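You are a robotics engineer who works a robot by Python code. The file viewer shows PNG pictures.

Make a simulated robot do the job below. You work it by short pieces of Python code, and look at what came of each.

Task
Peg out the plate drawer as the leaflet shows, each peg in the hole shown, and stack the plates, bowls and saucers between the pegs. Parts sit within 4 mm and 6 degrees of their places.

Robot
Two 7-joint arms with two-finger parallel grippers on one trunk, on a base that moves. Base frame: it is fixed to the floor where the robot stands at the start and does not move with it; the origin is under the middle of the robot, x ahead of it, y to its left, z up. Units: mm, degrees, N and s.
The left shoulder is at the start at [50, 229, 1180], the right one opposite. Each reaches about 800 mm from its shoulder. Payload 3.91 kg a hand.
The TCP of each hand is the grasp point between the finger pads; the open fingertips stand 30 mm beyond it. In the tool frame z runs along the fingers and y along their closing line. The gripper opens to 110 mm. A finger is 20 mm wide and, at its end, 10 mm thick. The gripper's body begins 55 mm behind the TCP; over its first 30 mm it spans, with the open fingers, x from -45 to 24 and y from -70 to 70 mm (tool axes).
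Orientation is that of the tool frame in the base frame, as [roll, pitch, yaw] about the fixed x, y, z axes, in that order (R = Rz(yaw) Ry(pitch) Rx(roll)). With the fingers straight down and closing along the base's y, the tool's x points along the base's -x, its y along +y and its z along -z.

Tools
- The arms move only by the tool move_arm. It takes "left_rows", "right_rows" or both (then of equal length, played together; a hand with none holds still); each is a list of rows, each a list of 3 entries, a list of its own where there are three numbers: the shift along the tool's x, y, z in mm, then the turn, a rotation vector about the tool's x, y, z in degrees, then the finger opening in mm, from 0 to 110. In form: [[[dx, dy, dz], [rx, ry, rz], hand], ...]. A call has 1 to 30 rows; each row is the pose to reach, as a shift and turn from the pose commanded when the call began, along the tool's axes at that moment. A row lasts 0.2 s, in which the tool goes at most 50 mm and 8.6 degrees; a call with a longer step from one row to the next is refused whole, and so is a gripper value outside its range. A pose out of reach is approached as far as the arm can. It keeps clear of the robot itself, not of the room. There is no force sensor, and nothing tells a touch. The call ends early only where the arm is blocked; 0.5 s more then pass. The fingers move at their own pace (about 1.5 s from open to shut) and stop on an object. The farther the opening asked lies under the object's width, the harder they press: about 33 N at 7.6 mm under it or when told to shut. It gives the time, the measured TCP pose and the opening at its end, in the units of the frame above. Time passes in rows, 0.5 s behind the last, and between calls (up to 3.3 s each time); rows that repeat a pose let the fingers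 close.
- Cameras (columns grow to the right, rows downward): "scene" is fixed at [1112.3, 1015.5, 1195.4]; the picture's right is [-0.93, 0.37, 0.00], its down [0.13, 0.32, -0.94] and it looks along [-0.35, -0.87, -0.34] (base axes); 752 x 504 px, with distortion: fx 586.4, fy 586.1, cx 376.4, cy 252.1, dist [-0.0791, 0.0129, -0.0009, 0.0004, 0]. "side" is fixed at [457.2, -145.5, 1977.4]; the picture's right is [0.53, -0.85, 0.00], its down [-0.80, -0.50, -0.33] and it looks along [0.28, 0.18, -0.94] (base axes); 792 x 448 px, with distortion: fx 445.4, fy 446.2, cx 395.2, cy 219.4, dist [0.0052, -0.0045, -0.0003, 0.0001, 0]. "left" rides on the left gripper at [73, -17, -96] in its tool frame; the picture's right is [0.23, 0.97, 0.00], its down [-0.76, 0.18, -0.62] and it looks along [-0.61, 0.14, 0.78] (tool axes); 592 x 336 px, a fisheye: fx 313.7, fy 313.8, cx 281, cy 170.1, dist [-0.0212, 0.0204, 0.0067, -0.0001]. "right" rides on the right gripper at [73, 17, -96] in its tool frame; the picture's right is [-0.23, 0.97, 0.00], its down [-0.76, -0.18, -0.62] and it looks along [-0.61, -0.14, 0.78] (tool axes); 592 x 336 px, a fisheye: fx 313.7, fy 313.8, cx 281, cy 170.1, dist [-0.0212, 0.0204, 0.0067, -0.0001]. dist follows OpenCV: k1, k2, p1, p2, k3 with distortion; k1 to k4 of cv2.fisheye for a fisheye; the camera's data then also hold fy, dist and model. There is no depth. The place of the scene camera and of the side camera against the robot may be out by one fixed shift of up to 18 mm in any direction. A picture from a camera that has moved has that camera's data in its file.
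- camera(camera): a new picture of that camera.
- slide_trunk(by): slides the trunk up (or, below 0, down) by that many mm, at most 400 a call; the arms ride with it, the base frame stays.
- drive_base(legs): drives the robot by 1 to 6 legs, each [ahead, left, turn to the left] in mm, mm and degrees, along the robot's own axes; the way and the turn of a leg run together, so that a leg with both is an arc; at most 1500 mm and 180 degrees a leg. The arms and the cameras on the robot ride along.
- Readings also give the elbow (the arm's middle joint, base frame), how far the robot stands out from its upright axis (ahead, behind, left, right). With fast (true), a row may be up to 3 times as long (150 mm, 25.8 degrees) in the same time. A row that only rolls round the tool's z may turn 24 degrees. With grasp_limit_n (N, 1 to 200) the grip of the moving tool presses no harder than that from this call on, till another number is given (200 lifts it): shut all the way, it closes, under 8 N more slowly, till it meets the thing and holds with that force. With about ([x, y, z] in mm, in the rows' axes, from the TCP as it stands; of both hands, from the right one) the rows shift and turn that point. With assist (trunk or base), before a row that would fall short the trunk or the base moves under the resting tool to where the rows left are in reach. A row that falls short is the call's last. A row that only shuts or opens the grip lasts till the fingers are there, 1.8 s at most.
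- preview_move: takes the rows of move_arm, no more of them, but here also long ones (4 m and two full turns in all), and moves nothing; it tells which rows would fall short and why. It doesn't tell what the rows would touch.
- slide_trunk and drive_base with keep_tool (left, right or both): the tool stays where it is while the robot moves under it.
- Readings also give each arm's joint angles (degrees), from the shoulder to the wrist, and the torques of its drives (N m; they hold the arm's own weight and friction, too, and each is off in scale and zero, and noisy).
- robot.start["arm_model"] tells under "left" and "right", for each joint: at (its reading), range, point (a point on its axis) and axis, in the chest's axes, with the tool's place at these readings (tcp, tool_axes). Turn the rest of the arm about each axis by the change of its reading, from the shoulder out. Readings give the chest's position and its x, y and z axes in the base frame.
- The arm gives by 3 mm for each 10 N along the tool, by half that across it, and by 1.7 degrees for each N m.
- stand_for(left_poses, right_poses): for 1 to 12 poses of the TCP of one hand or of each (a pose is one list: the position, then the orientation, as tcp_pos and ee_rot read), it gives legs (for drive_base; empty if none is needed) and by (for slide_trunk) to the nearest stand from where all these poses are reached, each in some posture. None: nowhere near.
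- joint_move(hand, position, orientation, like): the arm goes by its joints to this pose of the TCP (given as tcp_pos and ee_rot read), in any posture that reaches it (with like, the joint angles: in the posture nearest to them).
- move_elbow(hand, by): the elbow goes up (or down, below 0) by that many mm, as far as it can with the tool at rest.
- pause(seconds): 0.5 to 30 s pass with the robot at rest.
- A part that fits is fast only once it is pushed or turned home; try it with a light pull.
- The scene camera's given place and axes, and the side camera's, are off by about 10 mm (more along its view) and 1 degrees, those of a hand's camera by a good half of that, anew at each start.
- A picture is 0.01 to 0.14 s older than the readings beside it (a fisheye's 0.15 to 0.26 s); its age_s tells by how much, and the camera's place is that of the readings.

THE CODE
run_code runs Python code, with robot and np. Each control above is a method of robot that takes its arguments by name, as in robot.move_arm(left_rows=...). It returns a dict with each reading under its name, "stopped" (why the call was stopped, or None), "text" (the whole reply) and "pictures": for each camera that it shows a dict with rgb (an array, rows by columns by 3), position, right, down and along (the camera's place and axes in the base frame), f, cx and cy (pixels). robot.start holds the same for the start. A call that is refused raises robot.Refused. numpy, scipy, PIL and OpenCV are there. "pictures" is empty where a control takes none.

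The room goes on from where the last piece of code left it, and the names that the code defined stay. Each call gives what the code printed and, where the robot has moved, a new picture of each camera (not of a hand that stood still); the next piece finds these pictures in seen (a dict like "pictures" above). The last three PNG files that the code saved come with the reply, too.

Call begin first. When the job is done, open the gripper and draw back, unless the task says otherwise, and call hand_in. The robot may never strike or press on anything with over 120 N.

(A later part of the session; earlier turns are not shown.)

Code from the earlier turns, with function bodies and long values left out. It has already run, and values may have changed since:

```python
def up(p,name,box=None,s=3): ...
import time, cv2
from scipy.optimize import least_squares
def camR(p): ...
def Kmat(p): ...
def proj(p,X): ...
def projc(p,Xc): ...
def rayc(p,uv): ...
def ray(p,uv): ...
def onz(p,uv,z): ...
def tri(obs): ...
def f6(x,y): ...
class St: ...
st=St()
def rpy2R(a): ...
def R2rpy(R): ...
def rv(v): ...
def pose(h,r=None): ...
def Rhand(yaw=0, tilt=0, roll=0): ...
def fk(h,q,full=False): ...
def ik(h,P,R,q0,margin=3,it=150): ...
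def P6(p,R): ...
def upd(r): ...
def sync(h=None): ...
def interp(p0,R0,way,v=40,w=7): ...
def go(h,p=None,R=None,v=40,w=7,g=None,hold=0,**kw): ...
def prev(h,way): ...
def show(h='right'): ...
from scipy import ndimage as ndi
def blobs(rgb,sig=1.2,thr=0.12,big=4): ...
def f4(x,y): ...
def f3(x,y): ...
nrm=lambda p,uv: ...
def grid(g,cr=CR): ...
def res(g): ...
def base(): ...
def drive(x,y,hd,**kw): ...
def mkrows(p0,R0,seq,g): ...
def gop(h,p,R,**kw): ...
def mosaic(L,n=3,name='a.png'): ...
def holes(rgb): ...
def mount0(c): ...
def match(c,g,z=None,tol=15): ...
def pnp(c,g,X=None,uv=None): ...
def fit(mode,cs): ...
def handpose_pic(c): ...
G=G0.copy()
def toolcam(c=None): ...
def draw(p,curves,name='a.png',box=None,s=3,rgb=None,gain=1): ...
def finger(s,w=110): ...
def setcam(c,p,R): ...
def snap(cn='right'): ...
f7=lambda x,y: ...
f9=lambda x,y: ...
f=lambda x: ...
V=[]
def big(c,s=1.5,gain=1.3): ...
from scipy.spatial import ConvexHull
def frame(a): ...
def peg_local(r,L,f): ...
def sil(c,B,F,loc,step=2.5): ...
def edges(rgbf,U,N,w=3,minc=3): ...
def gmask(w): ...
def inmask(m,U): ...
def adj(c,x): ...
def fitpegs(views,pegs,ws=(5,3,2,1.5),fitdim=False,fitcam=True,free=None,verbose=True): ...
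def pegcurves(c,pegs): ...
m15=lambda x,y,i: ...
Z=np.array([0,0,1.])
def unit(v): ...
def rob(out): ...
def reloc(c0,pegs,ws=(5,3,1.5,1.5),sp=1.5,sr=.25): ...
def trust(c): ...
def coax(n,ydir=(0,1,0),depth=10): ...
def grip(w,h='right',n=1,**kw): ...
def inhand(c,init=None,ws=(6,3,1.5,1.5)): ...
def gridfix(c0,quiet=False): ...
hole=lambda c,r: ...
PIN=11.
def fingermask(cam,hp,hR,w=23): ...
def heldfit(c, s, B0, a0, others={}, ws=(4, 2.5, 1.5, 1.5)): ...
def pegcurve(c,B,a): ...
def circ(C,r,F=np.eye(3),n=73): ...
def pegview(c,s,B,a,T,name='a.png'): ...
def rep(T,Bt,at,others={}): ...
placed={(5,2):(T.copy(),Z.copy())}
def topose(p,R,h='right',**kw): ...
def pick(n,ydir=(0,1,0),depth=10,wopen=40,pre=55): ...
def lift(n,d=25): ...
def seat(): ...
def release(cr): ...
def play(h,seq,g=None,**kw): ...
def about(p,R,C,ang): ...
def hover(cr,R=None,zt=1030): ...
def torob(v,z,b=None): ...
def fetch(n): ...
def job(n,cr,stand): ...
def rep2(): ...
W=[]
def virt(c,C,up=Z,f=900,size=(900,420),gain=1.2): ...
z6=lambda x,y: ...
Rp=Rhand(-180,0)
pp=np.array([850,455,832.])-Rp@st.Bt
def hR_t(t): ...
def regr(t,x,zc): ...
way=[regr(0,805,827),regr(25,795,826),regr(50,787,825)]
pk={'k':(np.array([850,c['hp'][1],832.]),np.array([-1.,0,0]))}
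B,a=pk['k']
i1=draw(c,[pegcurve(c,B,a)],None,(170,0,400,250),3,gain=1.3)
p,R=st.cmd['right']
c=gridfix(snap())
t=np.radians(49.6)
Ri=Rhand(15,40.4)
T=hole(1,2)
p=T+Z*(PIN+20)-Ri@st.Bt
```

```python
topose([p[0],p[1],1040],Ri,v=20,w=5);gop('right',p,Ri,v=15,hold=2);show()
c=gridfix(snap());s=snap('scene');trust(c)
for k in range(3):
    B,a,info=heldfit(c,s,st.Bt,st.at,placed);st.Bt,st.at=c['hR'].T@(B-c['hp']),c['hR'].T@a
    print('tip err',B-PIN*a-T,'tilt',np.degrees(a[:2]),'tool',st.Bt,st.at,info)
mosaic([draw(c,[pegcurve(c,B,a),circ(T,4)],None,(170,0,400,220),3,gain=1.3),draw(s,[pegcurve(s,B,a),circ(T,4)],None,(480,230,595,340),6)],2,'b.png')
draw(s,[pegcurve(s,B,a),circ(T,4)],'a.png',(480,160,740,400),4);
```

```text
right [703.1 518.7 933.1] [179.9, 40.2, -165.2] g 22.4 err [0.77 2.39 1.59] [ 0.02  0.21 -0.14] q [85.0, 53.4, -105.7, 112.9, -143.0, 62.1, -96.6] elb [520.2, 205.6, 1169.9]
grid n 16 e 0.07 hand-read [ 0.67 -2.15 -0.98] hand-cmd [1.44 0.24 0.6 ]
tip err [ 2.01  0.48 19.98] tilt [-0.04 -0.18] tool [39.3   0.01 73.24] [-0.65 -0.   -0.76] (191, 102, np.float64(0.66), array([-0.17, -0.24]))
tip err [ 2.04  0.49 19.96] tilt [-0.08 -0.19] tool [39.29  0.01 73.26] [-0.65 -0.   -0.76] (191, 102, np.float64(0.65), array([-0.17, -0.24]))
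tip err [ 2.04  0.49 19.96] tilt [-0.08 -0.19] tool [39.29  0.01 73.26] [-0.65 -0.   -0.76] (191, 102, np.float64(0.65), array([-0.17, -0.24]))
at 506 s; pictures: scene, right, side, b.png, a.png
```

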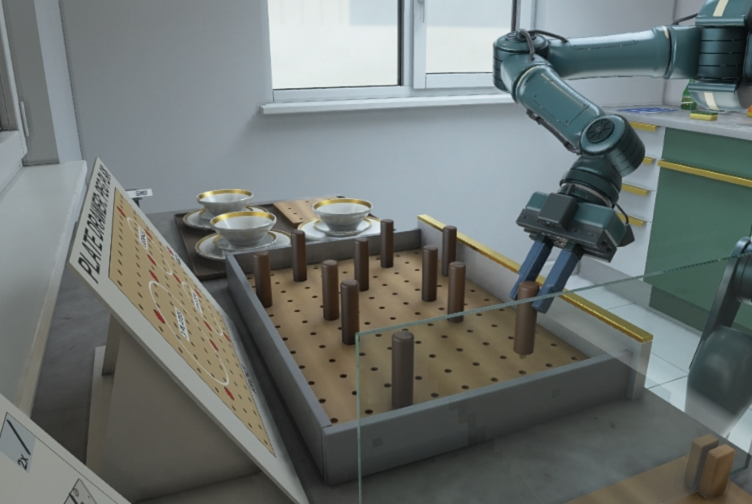

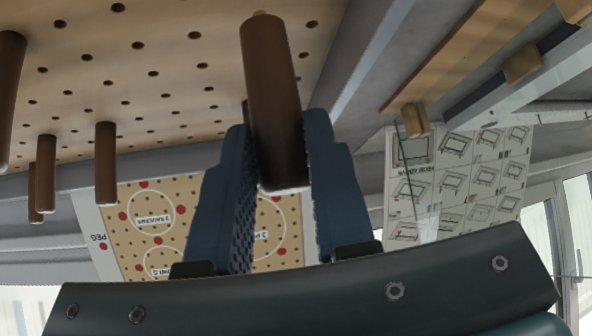

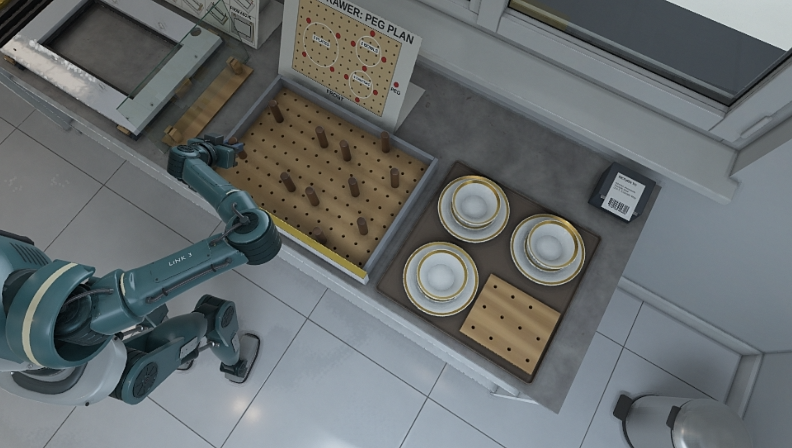

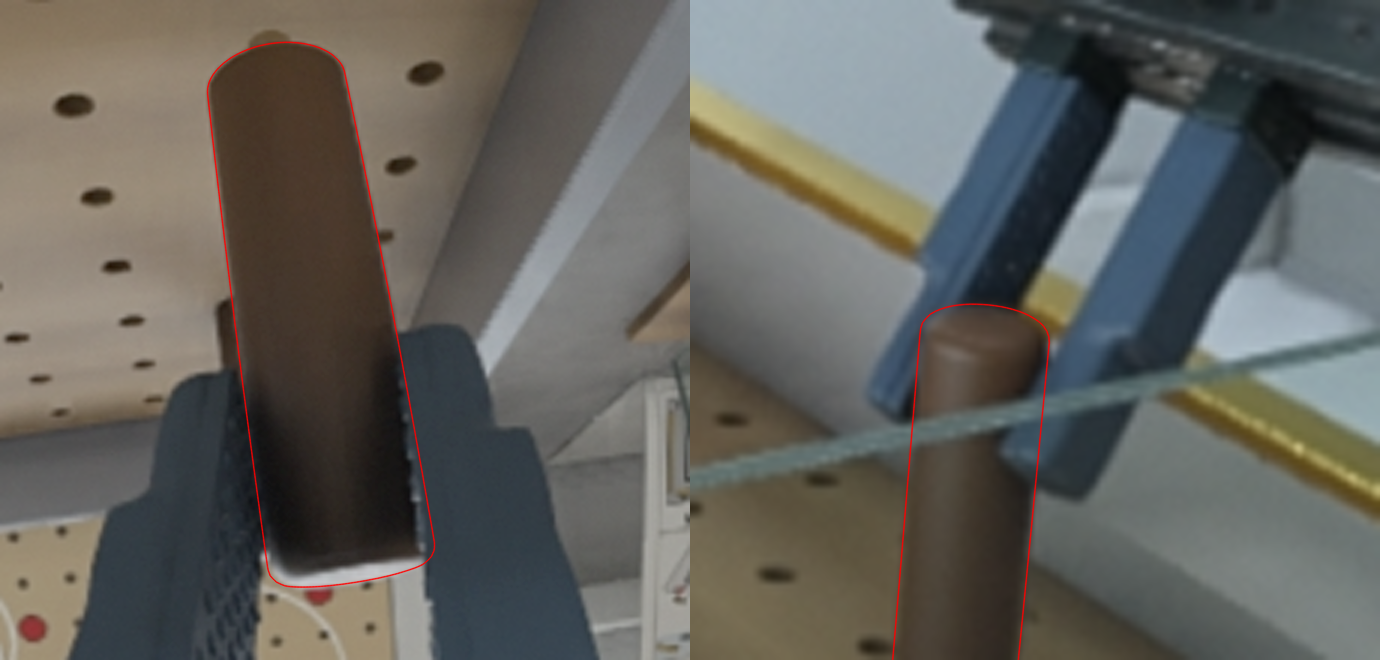

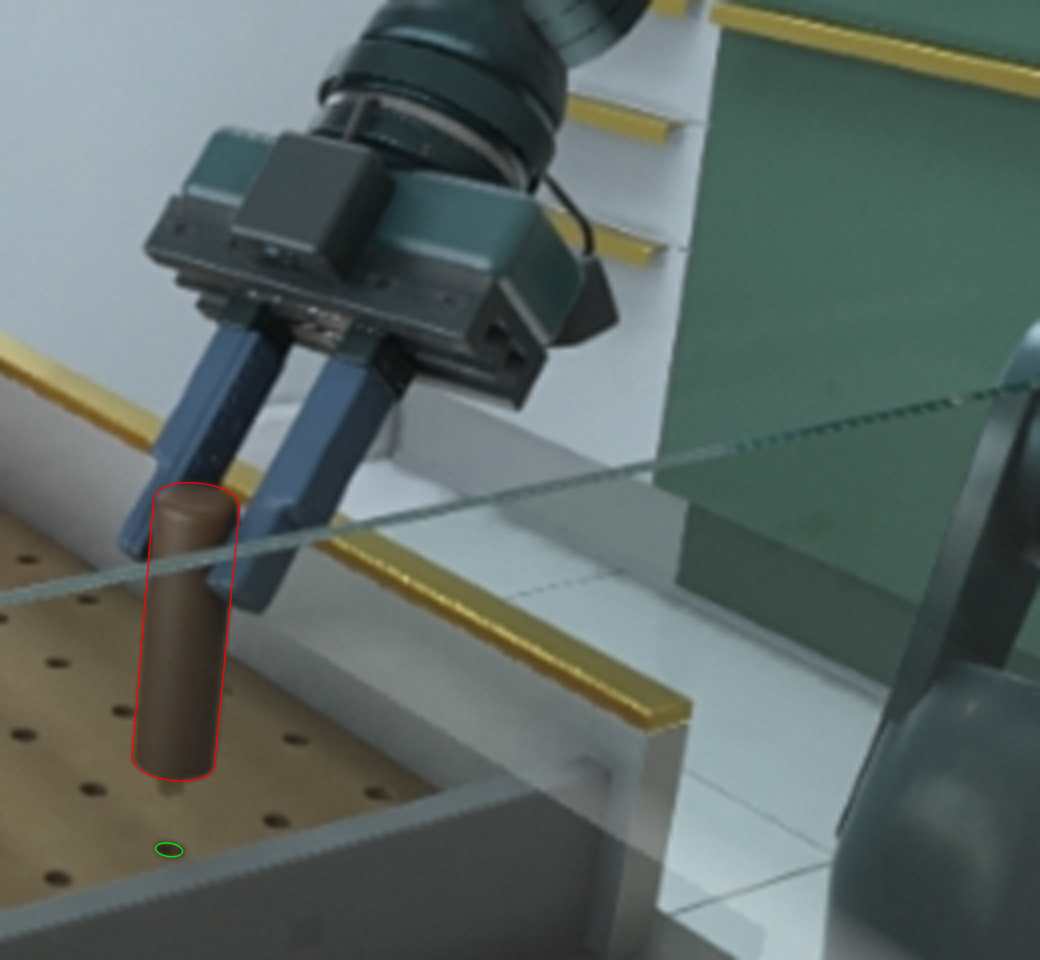

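```python
e=B-PIN*a-T;p=c['hp']-e+Z*4;Rn=c['hR']
for it in range(6):
    go('right',p,Rn,v=5,hold=2)
    c=gridfix(snap(),True);s=snap('scene');B,a,info=heldfit(c,s,st.Bt,st.at,placed)
    st.Bt,st.at=c['hR'].T@(B-c['hp']),c['hR'].T@a;e=B-PIN*a-T;trust(c)
    print('tip err',e,'tilt',np.degrees(a[:2]),'tool',st.Bt,info[:3],len(c['id']))
    if np.hypot(*e[:2])<.5: break
    p,Rn=c['hp']-np.r_[e[:2]*.7,0],c['hR']
st.pin=c['hp']+np.r_[-e[:2]*.5,T[2]-B[2]];st.Rin=c['hR'];st.T=T
go('right',st.pin+Z*7,st.Rin,v=2,hold=1);c,s,B,a=rep(T,st.Bt,st.at,placed)
if B[2]-T[2]<9.5:
    go('right',st.pin-Z*2.5,st.Rin,v=2,hold=1);c,s,B,a=rep(T,st.Bt,st.at,placed)
pegview(c,s,B,a,T);
```

```text
tip err [ 0.69 -1.11  3.94] tilt [-0.13 -0.04] tool [39.43  0.04 72.69] (194, 101, np.float64(0.65)) 12
Traceback (most recent call last):
  File "code51", line 4, in <module>
    c=gridfix(snap(),True);s=snap('scene');B,a,info=heldfit(c,s,st.Bt,st.at,placed)
  File "code27", line 17, in gridfix
    if len(c['id'])<10 or e>.5: raise RuntimeError('grid fit poor %d %.2f'%(len(c['id']),e))
                                ^^^^^^^^^^^^^^^^^^^^^^^^^^^^^^^^^^^^^^^^^^^^^^^^^^^^^^^^^^^^
RuntimeError: grid fit poor 9 0.16
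at 508 s; pictures: scene, right, side
```

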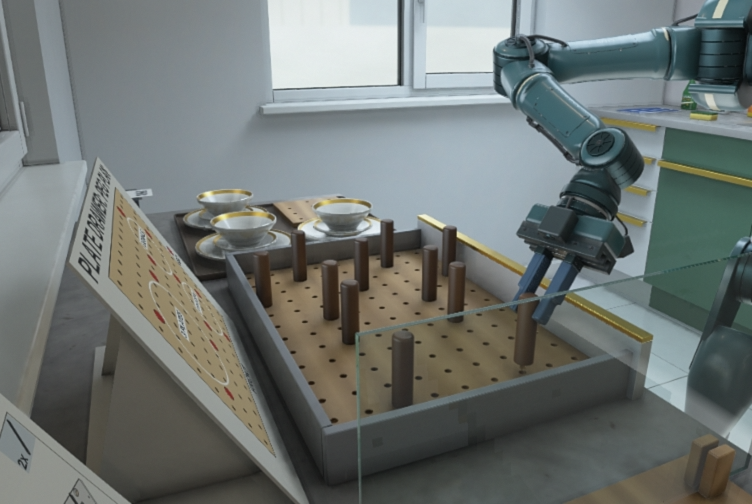

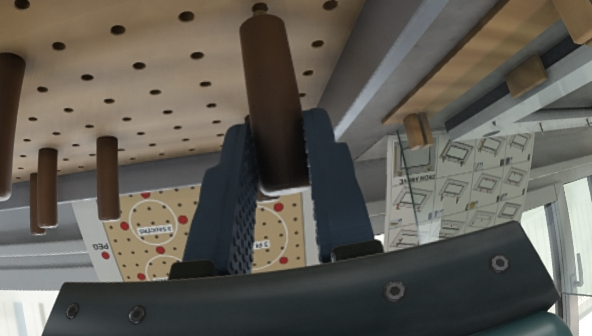

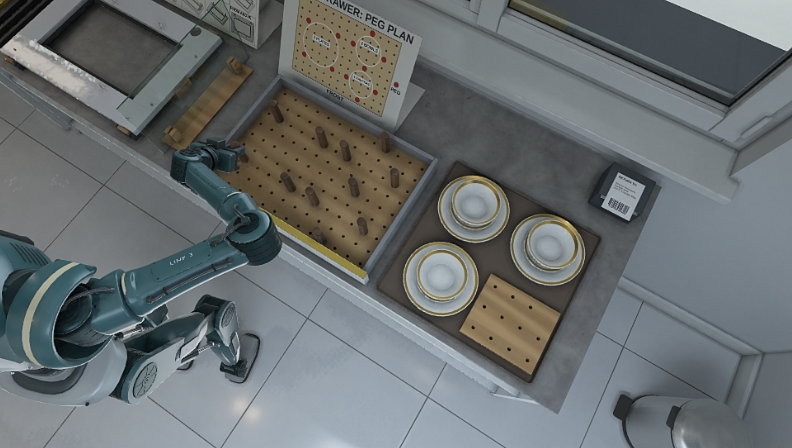

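```python
def holes(rgb):
    f=rgb.astype(np.float32);g=f[...,0]*.6+f[...,1]*.4
    bg=cv2.morphologyEx(cv2.GaussianBlur(g,(0,0),1),cv2.MORPH_CLOSE,cv2.getStructuringElement(cv2.MORPH_ELLIPSE,(25,25)))
    bg=cv2.GaussianBlur(bg,(0,0),2)
    d=1-g/(bg+1)
    lab,n=ndi.label(d>0.25);out=[]
    fb=cv2.GaussianBlur(f,(0,0),.8)
    wood=(fb[...,0]>fb[...,2]*1.16)&(fb[...,0]>55)&(fb[...,1]<fb[...,0]*.95)&(fb[...,1]>fb[...,0]*.65)
    for i,s in enumerate(ndi.find_objects(lab),1):
        y0,y1,x0,x1=s[0].start-4,s[0].stop+4,s[1].start-4,s[1].stop+4
        if y0<0 or x0<0 or y1>g.shape[0] or x1>g.shape[1] or y1-y0>34 or x1-x0>34: continue
        m=lab[y0:y1,x0:x1]==i
        if m.sum()<6 or d[y0:y1,x0:x1][m].max()<.4: continue
        m1=ndi.binary_dilation(m,iterations=1);ring=ndi.binary_dilation(m,iterations=4)&~ndi.binary_dilation(m,iterations=2)
        if wood[y0:y1,x0:x1][ring].mean()<.95 or d[y0:y1,x0:x1][ring].max()>.25: continue
        w=np.clip((d[y0:y1,x0:x1]-.08)/.35,0,1)*m1
        cy,cx=ndi.center_of_mass(w);out.append((x0+cx,y0+cy,w.sum()))
    return np.array(out).reshape(-1,3)
for it in range(6):
    if it: go('right',p,Rn,v=5,hold=2)
    c=gridfix(snap(),True);s=snap('scene');B,a,info=heldfit(c,s,st.Bt,st.at,placed)
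    st.Bt,st.at=c['hR'].T@(B-c['hp']),c['hR'].T@a;e=B-PIN*a-T;trust(c)
    print('tip err',e,'tilt',np.degrees(a[:2]),'tool',st.Bt,info[:3],len(c['id']))
    if np.hypot(*e[:2])<.5: break
    p,Rn=c['hp']-np.r_[e[:2]*.7,0],c['hR']
st.pin=c['hp']+np.r_[-e[:2]*.5,T[2]-B[2]];st.Rin=c['hR'];st.T=T
go('right',st.pin+Z*7,st.Rin,v=2,hold=1);c,s,B,a=rep(T,st.Bt,st.at,placed)
if B[2]-T[2]<9.5:
    go('right',st.pin-Z*2.5,st.Rin,v=2,hold=1);c,s,B,a=rep(T,st.Bt,st.at,placed)
pegview(c,s,B,a,T);
```

```text
tip err [-0.57 -0.66  4.57] tilt [0.07 0.04] tool [39.4   0.02 72.8 ] (196, 100, np.float64(0.63)) 29
tip err [-0.49 -0.64  4.38] tilt [0.05 0.01] tool [39.4   0.04 72.77] (198, 99, np.float64(0.59)) 30
tip err [ 0.81 -0.18  4.16] tilt [0.09 0.07] tool [39.43  0.03 72.69] (195, 101, np.float64(0.61)) 31
tip err [0.   0.32 4.33] tilt [-0.07  0.01] tool [39.44  0.05 72.67] (196, 100, np.float64(0.62)) 31
base-hole [-0.53 -0.32  7.43] tilt [-0.17  0.03] tool [39.41  0.04 72.61] hand-cmd [-0.63 -0.49  0.34] (197, 98, np.float64(0.58))
base-hole [-0.51 -0.07  0.38] tilt [-0.21 -0.01] tool [39.44  0.02 72.74] hand-cmd [-0.75 -0.3   2.89] (195, 95, np.float64(0.6))
at 513 s; pictures: scene, right, side, a.png
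```

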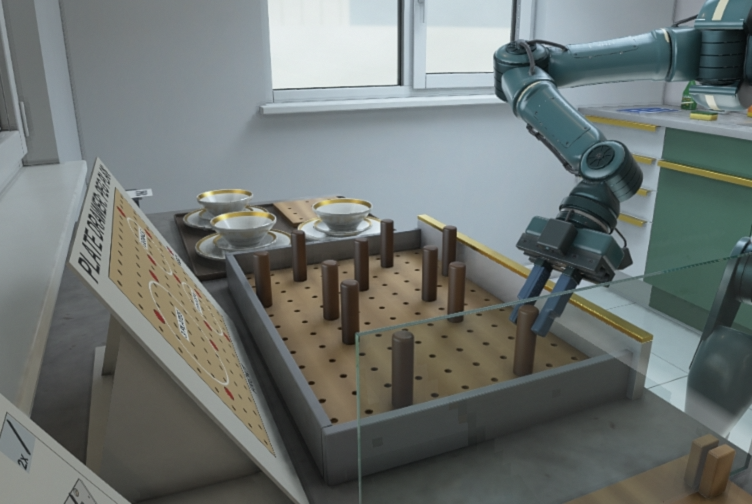

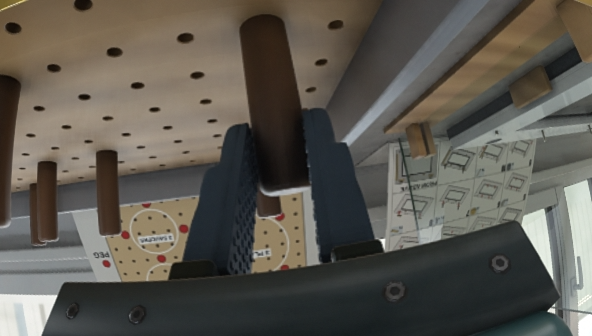

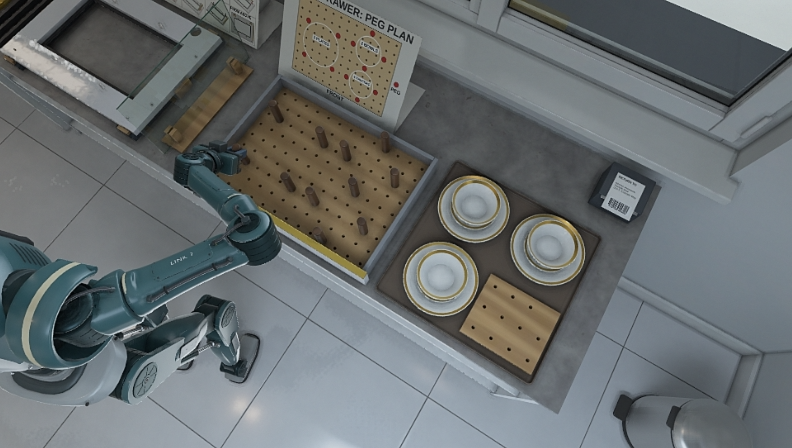

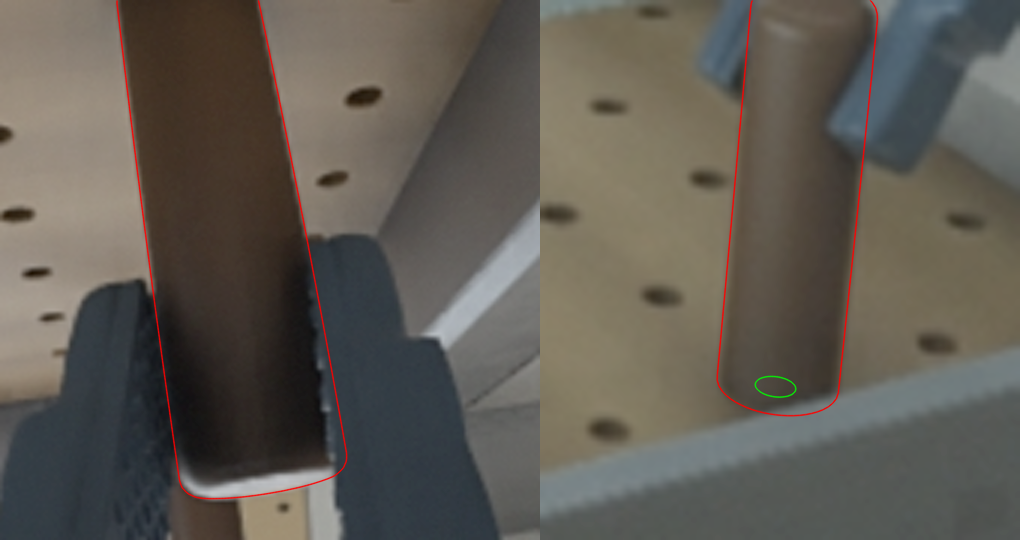

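```python
go('right',st.pin-Z*.3,st.Rin,v=3,hold=1);grip(46)
go('right',st.pin+Z*50-st.Rin[:,2]*15,st.Rin,v=12);go('right',st.pin+Z*130-st.Rin[:,2]*15,st.Rin,v=25)
placed[(1,2)]=(T.copy(),Z.copy())
topose([660,450,1070],Rhand(0,0),g=110)
drive(200,330,30);topose([680,330,1100],Rhand(0,-12),hold=2);show()
Q=[gridfix(snap())]
topose([740,300,1060],Rhand(-60,-10),hold=2);Q.append(gridfix(snap()))
s=snap('scene')
chk=dict(placed);fitpegs(Q+[s],chk,ws=(2,1.5),fitcam=False,verbose=False)
for k,(B,a) in chk.items(): print(k,B-hole(*k),np.degrees(a[:2]))
draw(Q[0],pegcurves(Q[0],placed),'a.png',None,2.5,gain=1.2);
```

```text
base [200.4 329.   29.7] [199.9, 327.8, 1198.5] [511.0, 295.0, 566.0, 541.0]
right [ 679.3  331.9 1100.3] [179.9, -11.9, 179.9] g 109.6 err [-0.7  1.9  0.3] [ 0.1  -0.1  -0.12] q [101.9, 53.5, -89.3, 102.4, -69.1, 100.3, -98.7] elb [641.3, 42.7, 1240.3]
grid n 78 e 0.12 hand-read [ 0.38 -0.89 -0.2 ] hand-cmd [-0.32  1.01  0.1 ]
grid n 52 e 0.12 hand-read [ 1.88 -0.74 -1.2 ] hand-cmd [ 0.68 -2.54 -0.4 ]
(5, 2) [-0.28 -0.36  0.18] [0.22 0.09]
(11, 6) [ 0.68 -0.01  0.1 ] [ 0.33 -0.25]
(9, 8) [-0.11  0.33  0.35] [ 0.59 -0.16]
(11, 2) [ 0.11 -0.5   0.15] [0.07 0.02]
(9, 0) [-0.11 -0.24 -0.76] [ 0.17 -0.29]
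(9, 4) [ 0.47 -0.52 -0.15] [-0.15  0.53]
(7, 6) [-0.14  0.33  0.34] [0.43 0.12]
(7, 2) [-0.17 -0.25  0.07] [0.29 0.03]
(5, 6) [0.46 0.36 0.19] [-0.11 -0.01]
(1, 6) [-1.27 -3.3  -0.13] [1.17 2.21]
(1, 2) [-0.45  0.12  0.31] [0.2  0.07]
at 526 s; pictures: scene, right, left, side, a.png
```

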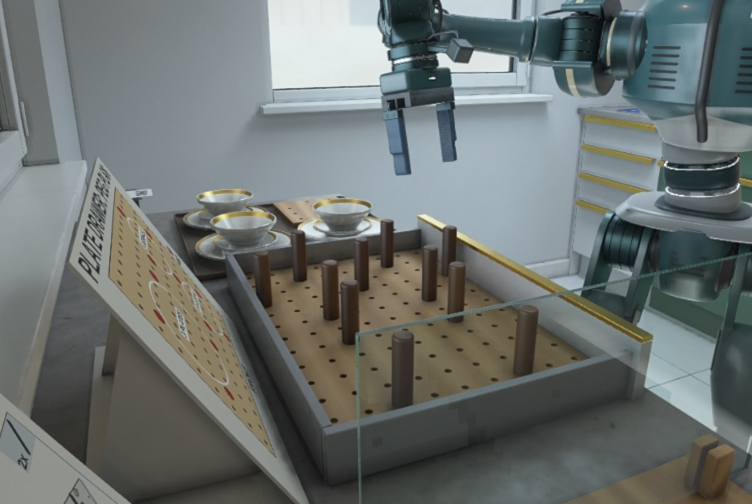

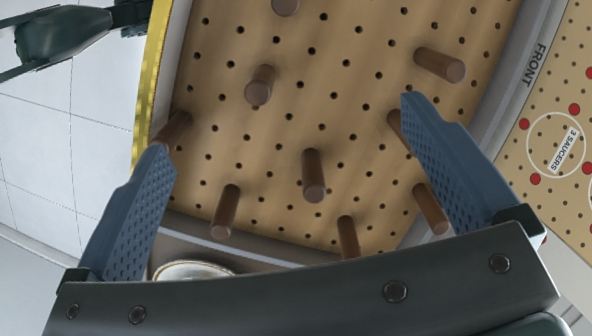

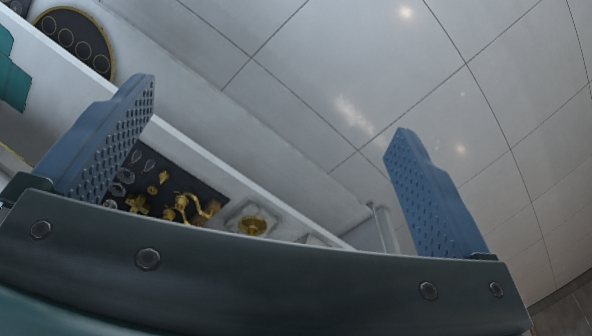

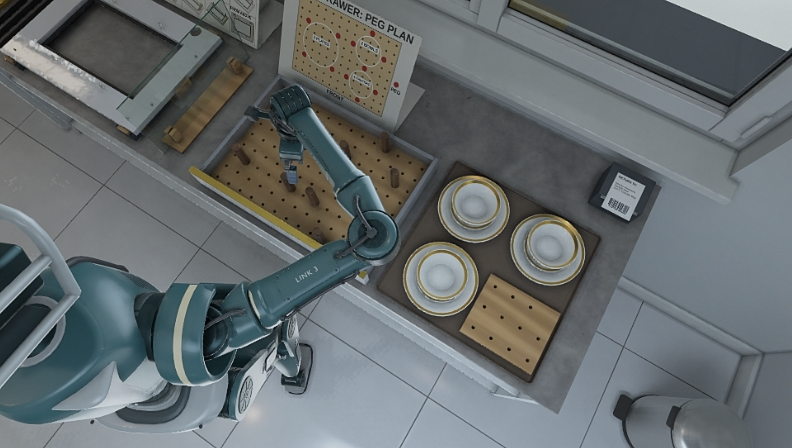

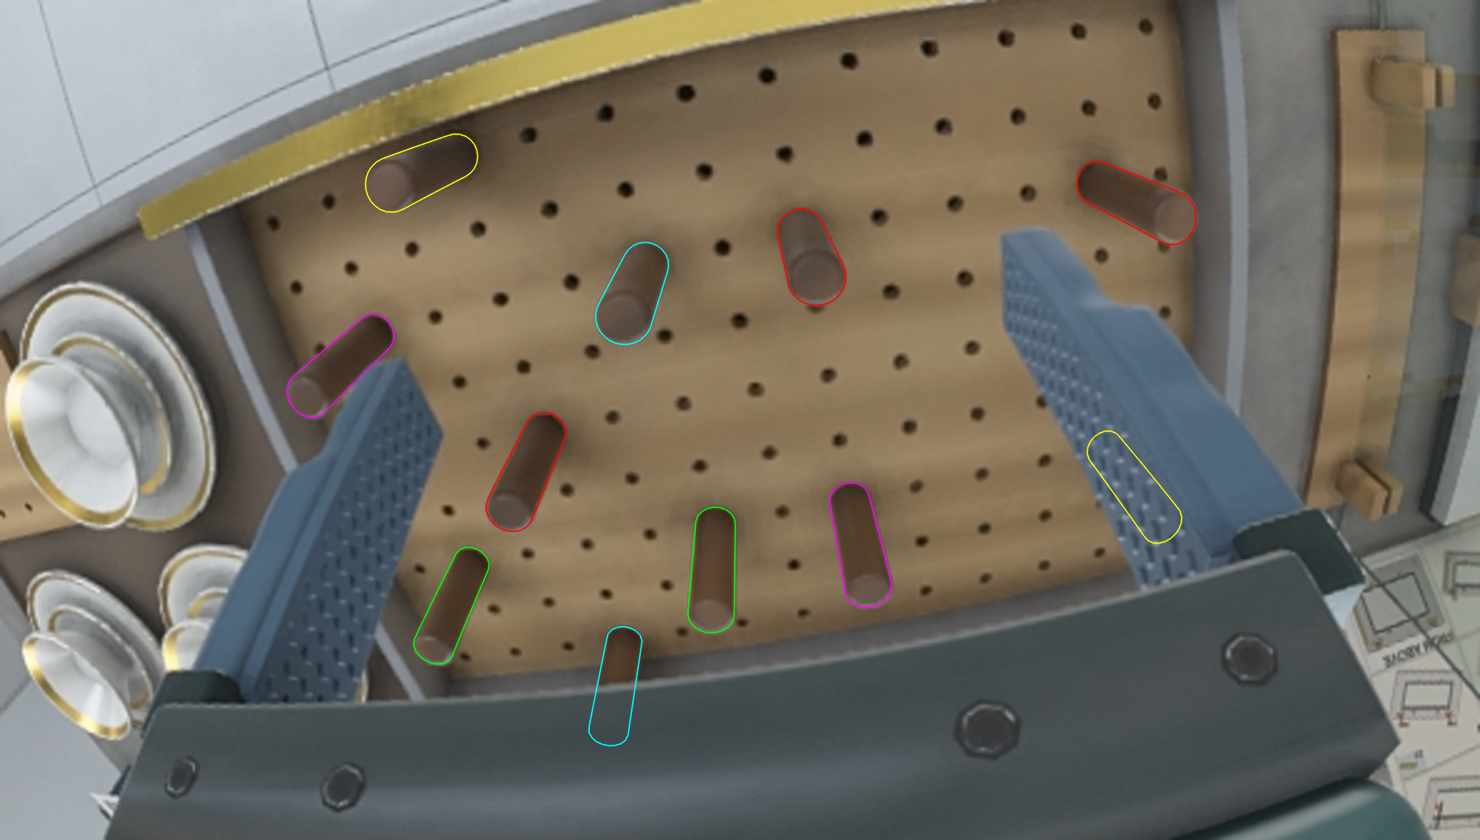

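```python
topose([700,200,1060],Rhand(0,0))
drive(235,0,30)
D=[]
for p,R in [([690,-120,1000],Rhand(0,-15)),([720,-110,1000],Rhand(-90,-15)),([760,-120,1000],Rhand(0,25,180)),([840,-110,1000],Rhand(0,0)),([860,-200,1020],Rhand(-60,-10)),([840,-310,1000],Rhand(0,0)),([820,-200,1060],Rhand(0,35,170))]:
    try: topose(p,R,hold=3,v=30,w=6)
    except RuntimeError as e: print(p,e); continue
    D.append(snap())
mosaic(D,3)
```

```text
base [231.9   2.8  29.3] [232.4, -1.9, 1197.0] [423.0, 295.0, 567.0, 591.0]
at 561 s; pictures: scene, right, left, side, a.png
```

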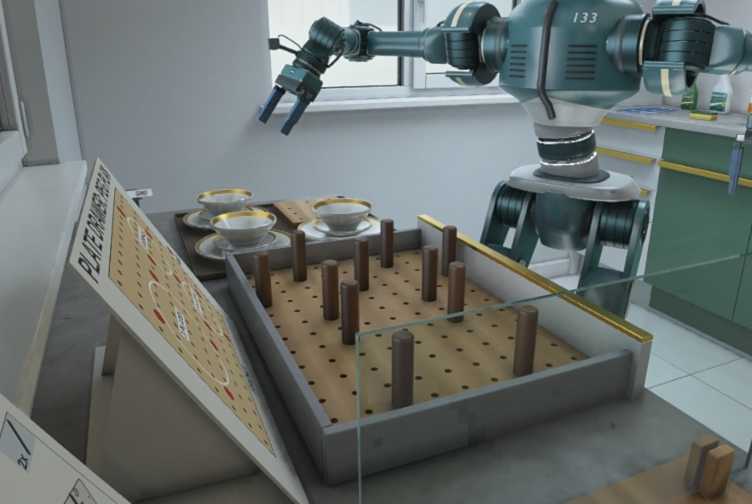

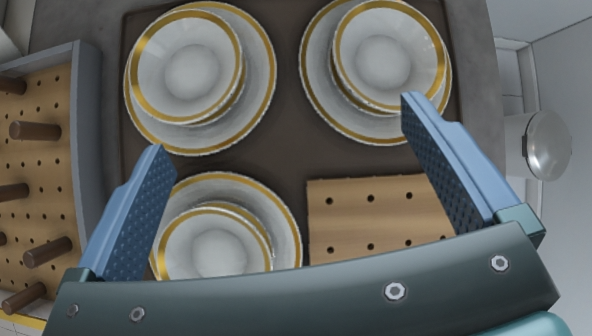

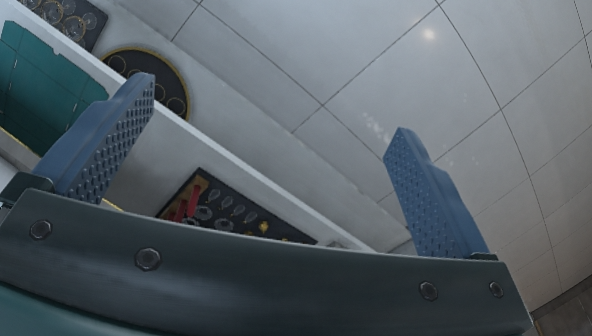

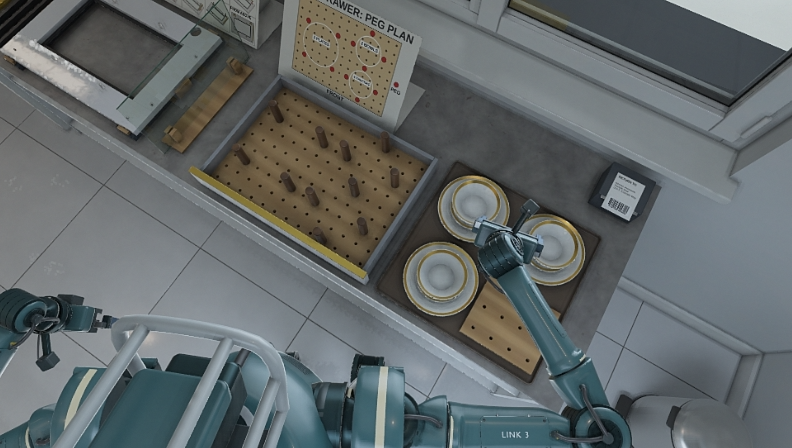

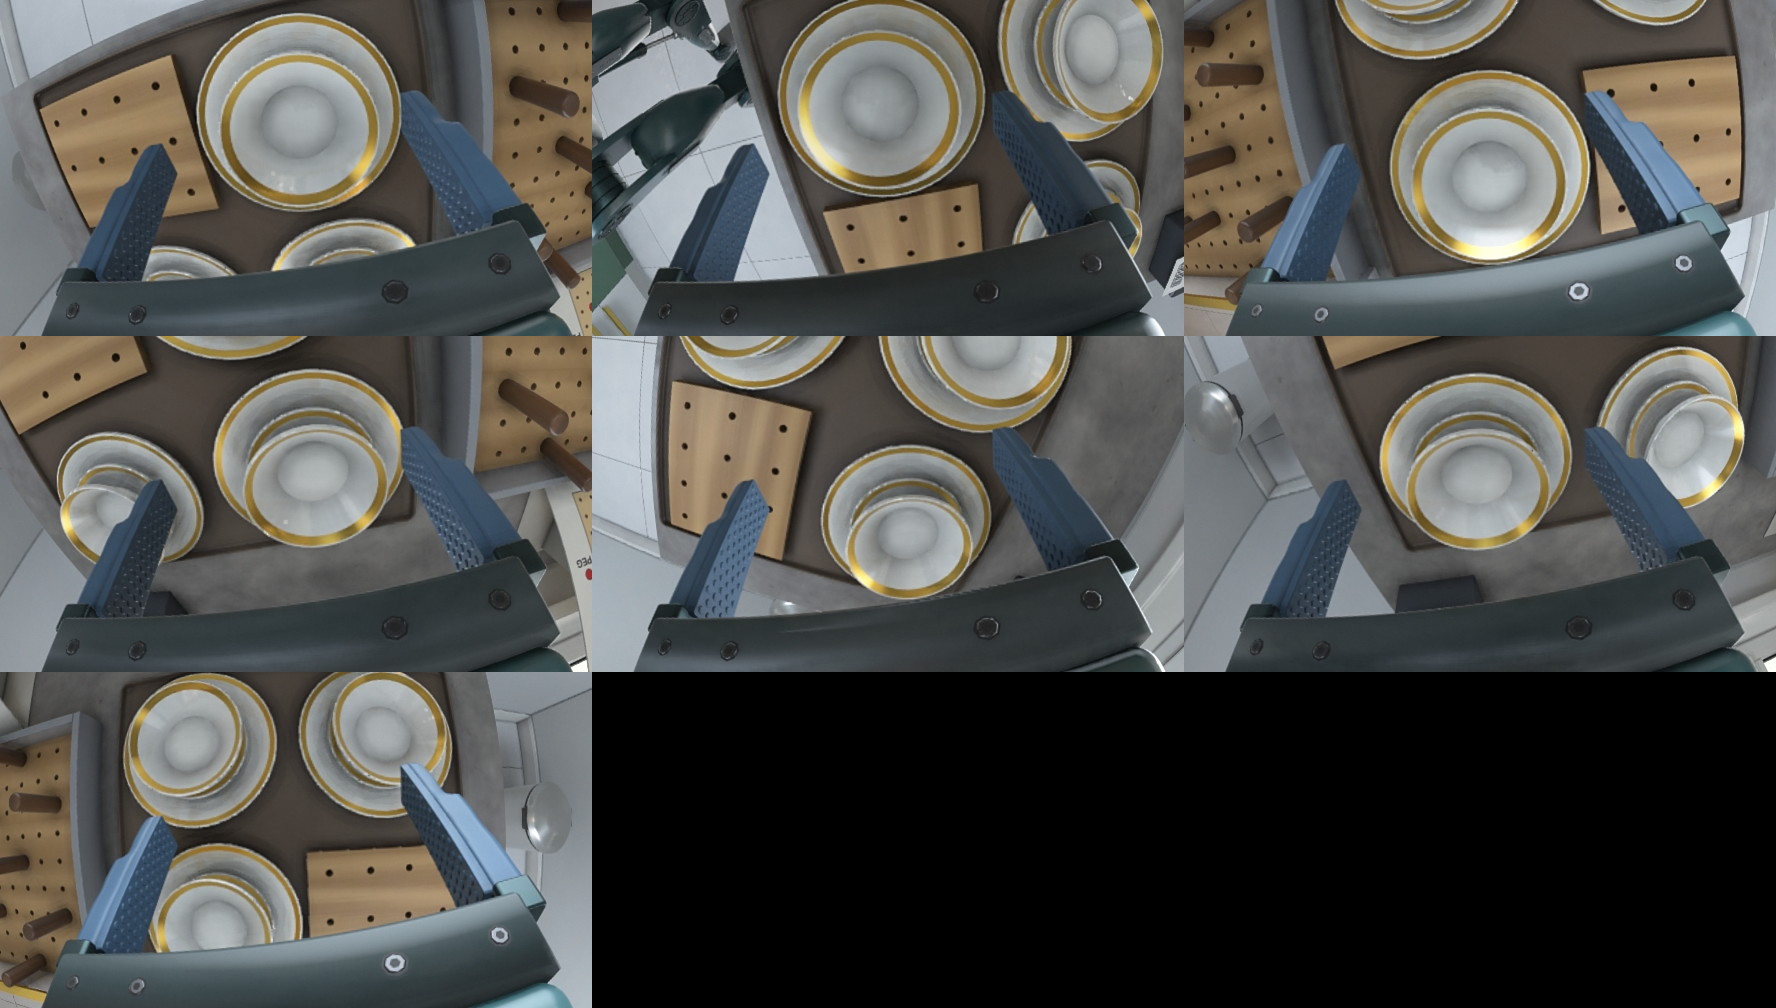

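```python
def gold(c):
    if 'gold' not in c:
        f=c['rgb'].astype(np.float32);g=(f[...,0]*.4+f[...,1]*.6)
        c['gold']=np.clip((g-f[...,2])/(g+25),-.1,1).astype(np.float32)*(g>60)
    return c['gold']
def edges1(img,U,N,w,sign,minc=.05):
    s=np.arange(-w-1,w+1.01,.25);T=np.c_[-N[:,1],N[:,0]];prof=0
    for k in(-1,0,1):
        Q_=(U[:,None]+s[None,:,None]*N[:,None]+k*T[:,None]).astype(np.float32)
        prof=prof+cv2.remap(img,Q_[...,0],Q_[...,1],cv2.INTER_CUBIC,borderMode=cv2.BORDER_REPLICATE)/3
    g=sign*ndi.gaussian_filter1d(prof,2,axis=1,order=1,mode='nearest')*4
    sc_=g*np.exp(-(s/w)**2*.7);sc_[:,:4]=0;sc_[:,-4:]=0
    pk=np.zeros_like(g,bool);pk[:,1:-1]=(g[:,1:-1]>=g[:,:-2])&(g[:,1:-1]>=g[:,2:]);sc_=sc_*pk
    i=np.clip(sc_.argmax(1),1,len(s)-2);k=np.arange(len(U))
    a,b,cc=g[k,i-1],g[k,i],g[k,i+1];off=s[i]+.25*.5*(a-cc)/(a-2*b+cc-1e-9)
    ok=(sc_.max(1)>minc)&(U[:,0]>3)&(U[:,1]>3)&(U[:,0]<img.shape[1]-4)&(U[:,1]<img.shape[0]-4)
    return U+off[:,None]*N,ok
TH=np.linspace(0,2*np.pi,120,endpoint=False);CS=np.c_[np.cos(TH),np.sin(TH),0*TH]
# band: r_in, z_in, r_out, z_out (z below the rim top), rim radius
DM={'b':[55.,-9,61,-2,65.],'s':[55.5,-4,61,-1,64.],'p':[87.5,-3.5,94.5,-.7,98.]}
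def band(t,C,F,m=None):
    m=DM[t] if m is None else m
    return C+(CS*m[0]+Z*m[1])@F.T,C+(CS*m[2]+Z*m[3])@F.T
def bandobs(c,t,C,F,w,mask):
    X1,X2=band(t,C,F);
    if unit(C-c['position'])@c['along']<.2: return []
    U1,U2=proj(c,X1),proj(c,X2);out=[]
    m=DM[t];nl=(Z*(m[2]-m[0])-CS*(m[3]-m[1]))@F.T;nl/=np.linalg.norm(nl,axis=1)[:,None]
    v=c['position']-X2;face=(nl*v).sum(1)/np.linalg.norm(v,axis=1)>.12
    for j,(U,sg) in enumerate(((U1,1),(U2,-1))):
        T=np.roll(U,-1,0)-np.roll(U,1,0);T/=np.linalg.norm(T,axis=1)[:,None];N=np.c_[T[:,1],-T[:,0]]
        wd=((U2-U1)*N).sum(1);N=N*np.sign(wd)[:,None]
        E,ok=edges1(gold(c),U,N,w,sg);ok&=face&(np.abs(wd)>2)&~inmask(mask,U)
        if ok.sum()>3: out.append((j,np.nonzero(ok)[0],E[ok],N[ok]))
    return out
def dishmask(c,m,t,C,F):
    if unit(C-c['position'])@c['along']<.2: return
    hgt={'b':(32,-52),'s':(40,-16),'p':(62,-20)}[t]
    X=np.r_[CS*(DM[t][4]+.5),CS*(DM[t][4]+.5)-Z*5,CS*hgt[0]+Z*hgt[1]]@F.T+C
    d=X-c['position'];Fv=frame(d.mean(0));u=d@Fv
    if (u[:,2]<=1).any(): return
    hv=ConvexHull(u[:,:2]/u[:,2:]).vertices;P=X[np.r_[hv,hv[0]]];P=np.concatenate([np.linspace(a,b,4) for a,b in zip(P[:-1],P[1:])])
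    cv2.fillPoly(m,[np.round(proj(c,P)).astype(np.int32)],1)
HH=np.array([[651.6+60*i,-248.9-50*j,816.8] for i in range(3) for j in range(4) if (i,j)!=(2,3)])
def holeobs(c,X,tol=4):
    if 'h' not in c: c['h']=holes(c['rgb'])
    if len(c['h'])==0: return np.zeros(0,int),np.zeros((0,2))
    Xw=onz(c,c['h'][:,:2],X[0,2]);Dd=np.linalg.norm(Xw[:,None,:2]-X[None,:,:2],axis=2);ok=Dd.min(1)<tol
    return Dd.argmin(1)[ok],c['h'][ok,:2]
dishes={}
for k,(x,y) in dict(A=(714.5,-119),B=(931,-98),C=(931,-316)).items():
    for t,z in (('b',875.5),('s',834),('p',825.5)): dishes[t+k]=np.array([x,y,z])
views=D+[V[0],V[2],W[2]];cx=np.zeros((len(views),6));names=list(dishes);I3=np.eye(3);hoff=np.zeros(3)
for w in (6,4,2,1.5):
    obs=[];hob=[]
    for vi,c0 in enumerate(views):
        gold(c0);c0['h']=holes(c0['rgb']);c=adj(c0,cx[vi]);m=gmask(c['g'])
        for n in sorted(names,key=lambda n:-dishes[n][2]):
            for ob in bandobs(c,n[0],dishes[n],I3,w,m): obs.append((vi,names.index(n))+ob)
            dishmask(c,m,n[0],dishes[n],I3)
        hob.append((holeobs(c,grid(G),5),holeobs(c,HH,5)))
    nv=len(views)
    def f(x):
        xc=x[:6*nv].reshape(-1,6);xd=x[6*nv:6*nv+18].reshape(-1,2);xm=x[6*nv+18:6*nv+30].reshape(3,4);cs=[adj(c,xc[i]) for i,c in enumerate(views)];out=[]
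        for vi,di,j,idx,E,N in obs:
            t=names[di][0];m=np.array(DM[t][:4])+xm['bsp'.index(t)]
            X=dishes[names[di]]+np.r_[xd[di],0]+CS[idx]*m[2*j]+Z*m[2*j+1]
            out.append(((proj(cs[vi],X)-E)*N).sum(1)/(.25*w))
        for vi,((i1,u1),(i2,u2)) in enumerate(hob):
            if len(i1): out.append((proj(cs[vi],grid(G)[i1])-u1).ravel()/(.12*w))
            if len(i2): out.append((proj(cs[vi],HH[i2]+x[-3:])-u2).ravel()/(.12*w))
        return np.r_[rob(np.concatenate(out)),(xc/np.array([.8]*3+[.12]*3)).ravel(),xm.ravel()*.05]
    o=least_squares(f,np.r_[cx.ravel(),np.zeros(30),hoff],max_nfev=8);x=o.x;cx=x[:6*nv].reshape(-1,6);hoff=x[-3:]
    for i,n in enumerate(names): dishes[n][:2]+=x[6*nv+2*i:6*nv+2*i+2]
    for i,t in enumerate('bsp'): DM[t][:4]=list(np.array(DM[t][:4])+x[6*nv+18+4*i:6*nv+22+4*i])
    print(w,len(o.fun),o.fun.std())
print(dishes,hoff)
for t in DM: m=np.array(DM[t]);print(t,m,'slope',np.degrees(np.arctan2(m[3]-m[1],m[2]-m[0])))
Da=[adj(c,cx[i]) for i,c in enumerate(views)]
def dcurves(ds):
    out=[]
    for n,C in ds.items(): out+=[*band(n[0],C,I3),circ(C,DM[n[0]][4])]
    return out
mosaic([draw(Da[0],dcurves({k:v for k,v in dishes.items() if k[1]=='A'}),None,(180,0,420,220),4),draw(Da[3],dcurves({k:v for k,v in dishes.items() if k[1]=='B'}),None,(190,10,430,230),4)],2)
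```

```text
Traceback (most recent call last):
  File "code55", line 74, in <module>
    for i,n in enumerate(names): dishes[n][:2]+=x[6*nv+2*i:6*nv+2*i+2]
                                 ^^^^^^^^^^^^^^^^^^^^^^^^^^^^^^^^^^^^^
numpy._core._exceptions._UFuncOutputCastingError: Cannot cast ufunc 'add' output from dtype('float64') to dtype('int64') with casting rule 'same_kind'
at 561 s; pictures: none, as the robot has not moved
```

```python
dishes={}
for k,(x,y) in dict(A=(714.5,-119),B=(931,-98),C=(931,-316)).items():
    for t,z in (('b',875.5),('s',834),('p',825.5)): dishes[t+k]=np.array([x,y,z],float)
def bundle(views,dishes,ws=(6,4,2,1.5),free_types='bsp'):
    cx=np.zeros((len(views),6));names=list(dishes);hoff=np.zeros(3);nd=len(names)
    for w in ws:
        obs=[];hob=[]
        for vi,c0 in enumerate(views):
            gold(c0)
            if 'h' not in c0: c0['h']=holes(c0['rgb'])
            c=adj(c0,cx[vi]);m=gmask(c['g']) if 'g' in c else np.zeros(c['rgb'].shape[:2],np.uint8)
            for n in sorted(names,key=lambda n:-dishes[n][2]):
                for ob in bandobs(c,n[0],dishes[n],I3,w,m): obs.append((vi,names.index(n))+ob)
                dishmask(c,m,n[0],dishes[n],I3)
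            hob.append((holeobs(c,grid(G),5),holeobs(c,HH,5)))
        nv=len(views);pw=np.repeat([.05 if t in free_types else 100 for t in 'bsp'],4)
        def f(x):
            xc=x[:6*nv].reshape(-1,6);xd=x[6*nv:6*nv+2*nd].reshape(-1,2);xm=x[-15:-3].reshape(3,4);cs=[adj(c,xc[i]) for i,c in enumerate(views)];out=[]
            for vi,di,j,idx,E,N in obs:
                t=names[di][0];m=np.array(DM[t][:4])+xm['bsp'.index(t)]
                X=dishes[names[di]]+np.r_[xd[di],0]+CS[idx]*m[2*j]+Z*m[2*j+1]
                out.append(((proj(cs[vi],X)-E)*N).sum(1)/(.25*w))
            for vi,((i1,u1),(i2,u2)) in enumerate(hob):
                if len(i1): out.append((proj(cs[vi],grid(G)[i1])-u1).ravel()/(.12*w))
                if len(i2): out.append((proj(cs[vi],HH[i2]+x[-3:])-u2).ravel()/(.12*w))
            return np.r_[rob(np.concatenate(out)),(xc/np.array([.8]*3+[.12]*3)).ravel(),xm.ravel()*pw,xd.ravel()*.02,x[-3:]*.5]
        o=least_squares(f,np.r_[cx.ravel(),np.zeros(2*nd+12),hoff],max_nfev=8);x=o.x;cx=x[:6*nv].reshape(-1,6);hoff=x[-3:]
        for i,n in enumerate(names): dishes[n][:2]+=x[6*nv+2*i:6*nv+2*i+2]
        for i,t in enumerate('bsp'): DM[t][:4]=list(np.array(DM[t][:4])+x[-15:-3].reshape(3,4)[i])
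        print(w,len(o.fun),o.fun.std())
    return [adj(c,cx[i]) for i,c in enumerate(views)],hoff
Da,hoff=bundle(views,dishes)
print(dishes,hoff)
for t in DM: m=np.array(DM[t]);print(t,m,'slope',np.degrees(np.arctan2(m[3]-m[1],m[2]-m[0])))
def dcurves(ds):
    out=[]
    for n,C in ds.items(): out+=[*band(n[0],C,I3),circ(C,DM[n[0]][4])]
    return out
mosaic([draw(Da[0],dcurves({k:v for k,v in dishes.items() if k[1]=='A'}),None,(180,0,420,220),4),draw(Da[3],dcurves({k:v for k,v in dishes.items() if k[1]=='B'}),None,(190,10,430,230),4)],2)
```

```text
6 7293 0.18992856433257574
4 7433 0.23179316790234758
2 7413 0.3871418562336137
1.5 7393 0.4699166782384283
{'bA': array([ 716.05, -118.51,  875.5 ]), 'sA': array([ 716.07, -118.53,  834.  ]), 'pA': array([ 716.06, -118.46,  825.5 ]), 'bB': array([929.74, -99.23, 875.5 ]), 'sB': array([929.9, -99.2, 834. ]), 'pB': array([929.77, -99.22, 825.5 ]), 'bC': array([ 930.34, -319.1 ,  875.5 ]), 'sC': array([ 930.49, -319.13,  834.  ]), 'pC': array([ 930.36, -319.07,  825.5 ])} [ 0.19 -0.66  0.36]
b [56.26 -9.35 61.55 -2.54 65.  ] slope 52.161030755547706
s [56.28 -2.37 61.72  0.07 64.  ] slope 24.132164850523992
p [89.36 -0.44 94.36  1.41 98.  ] slope 20.355526876685868
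at 561 s; pictures: a.png
```

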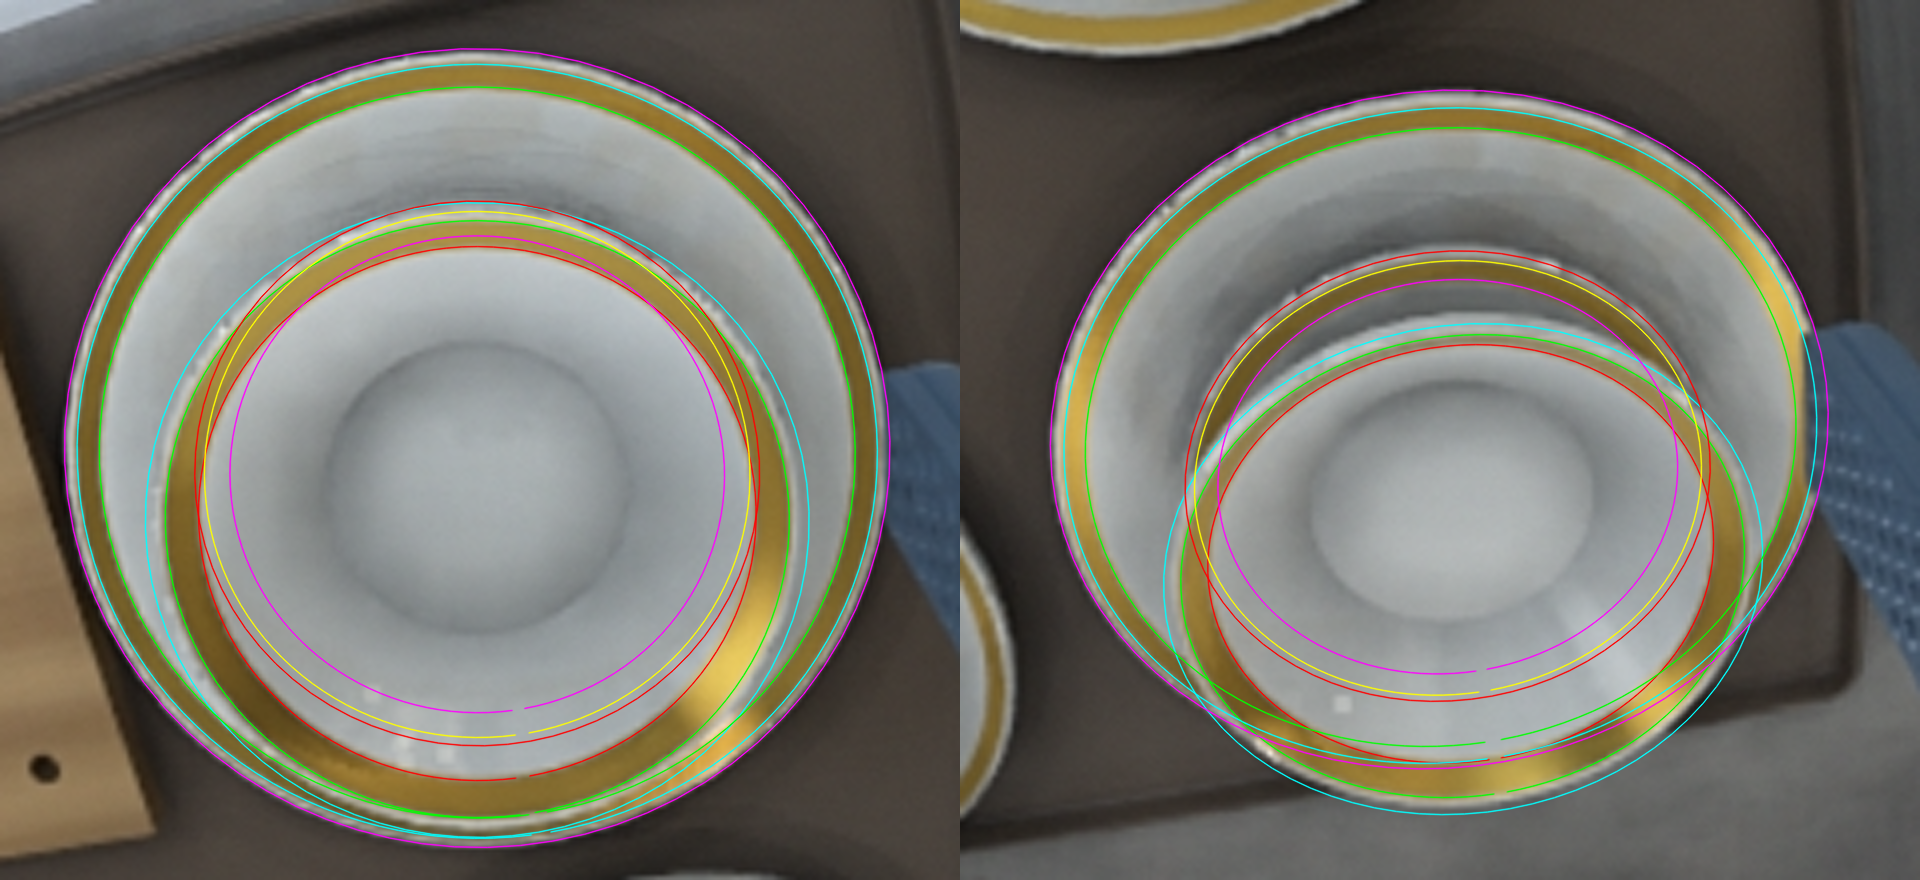

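```python
CA=dishes['bA'][:2]
prof={'b':[(64,874.3),(64,868.5),(31,826),(31,818)],'s':[(64,834.7),(64,830.2),(38,818.5)],'p':[(97,827.5),(97,823),(60,809),(60,804)]}
ims=[]
for c in (W[2],W[3],W[4]):
    v=virt(c,[716,-118.5,838],f=2000,size=(1700,620))
    ims.append(draw(v,[circ(np.r_[CA,z],r) for t in prof for r,z in prof[t]],None,None,1,gain=1.1))
mosaic(ims,1)
```

```text
at 561 s; pictures: a.png
```

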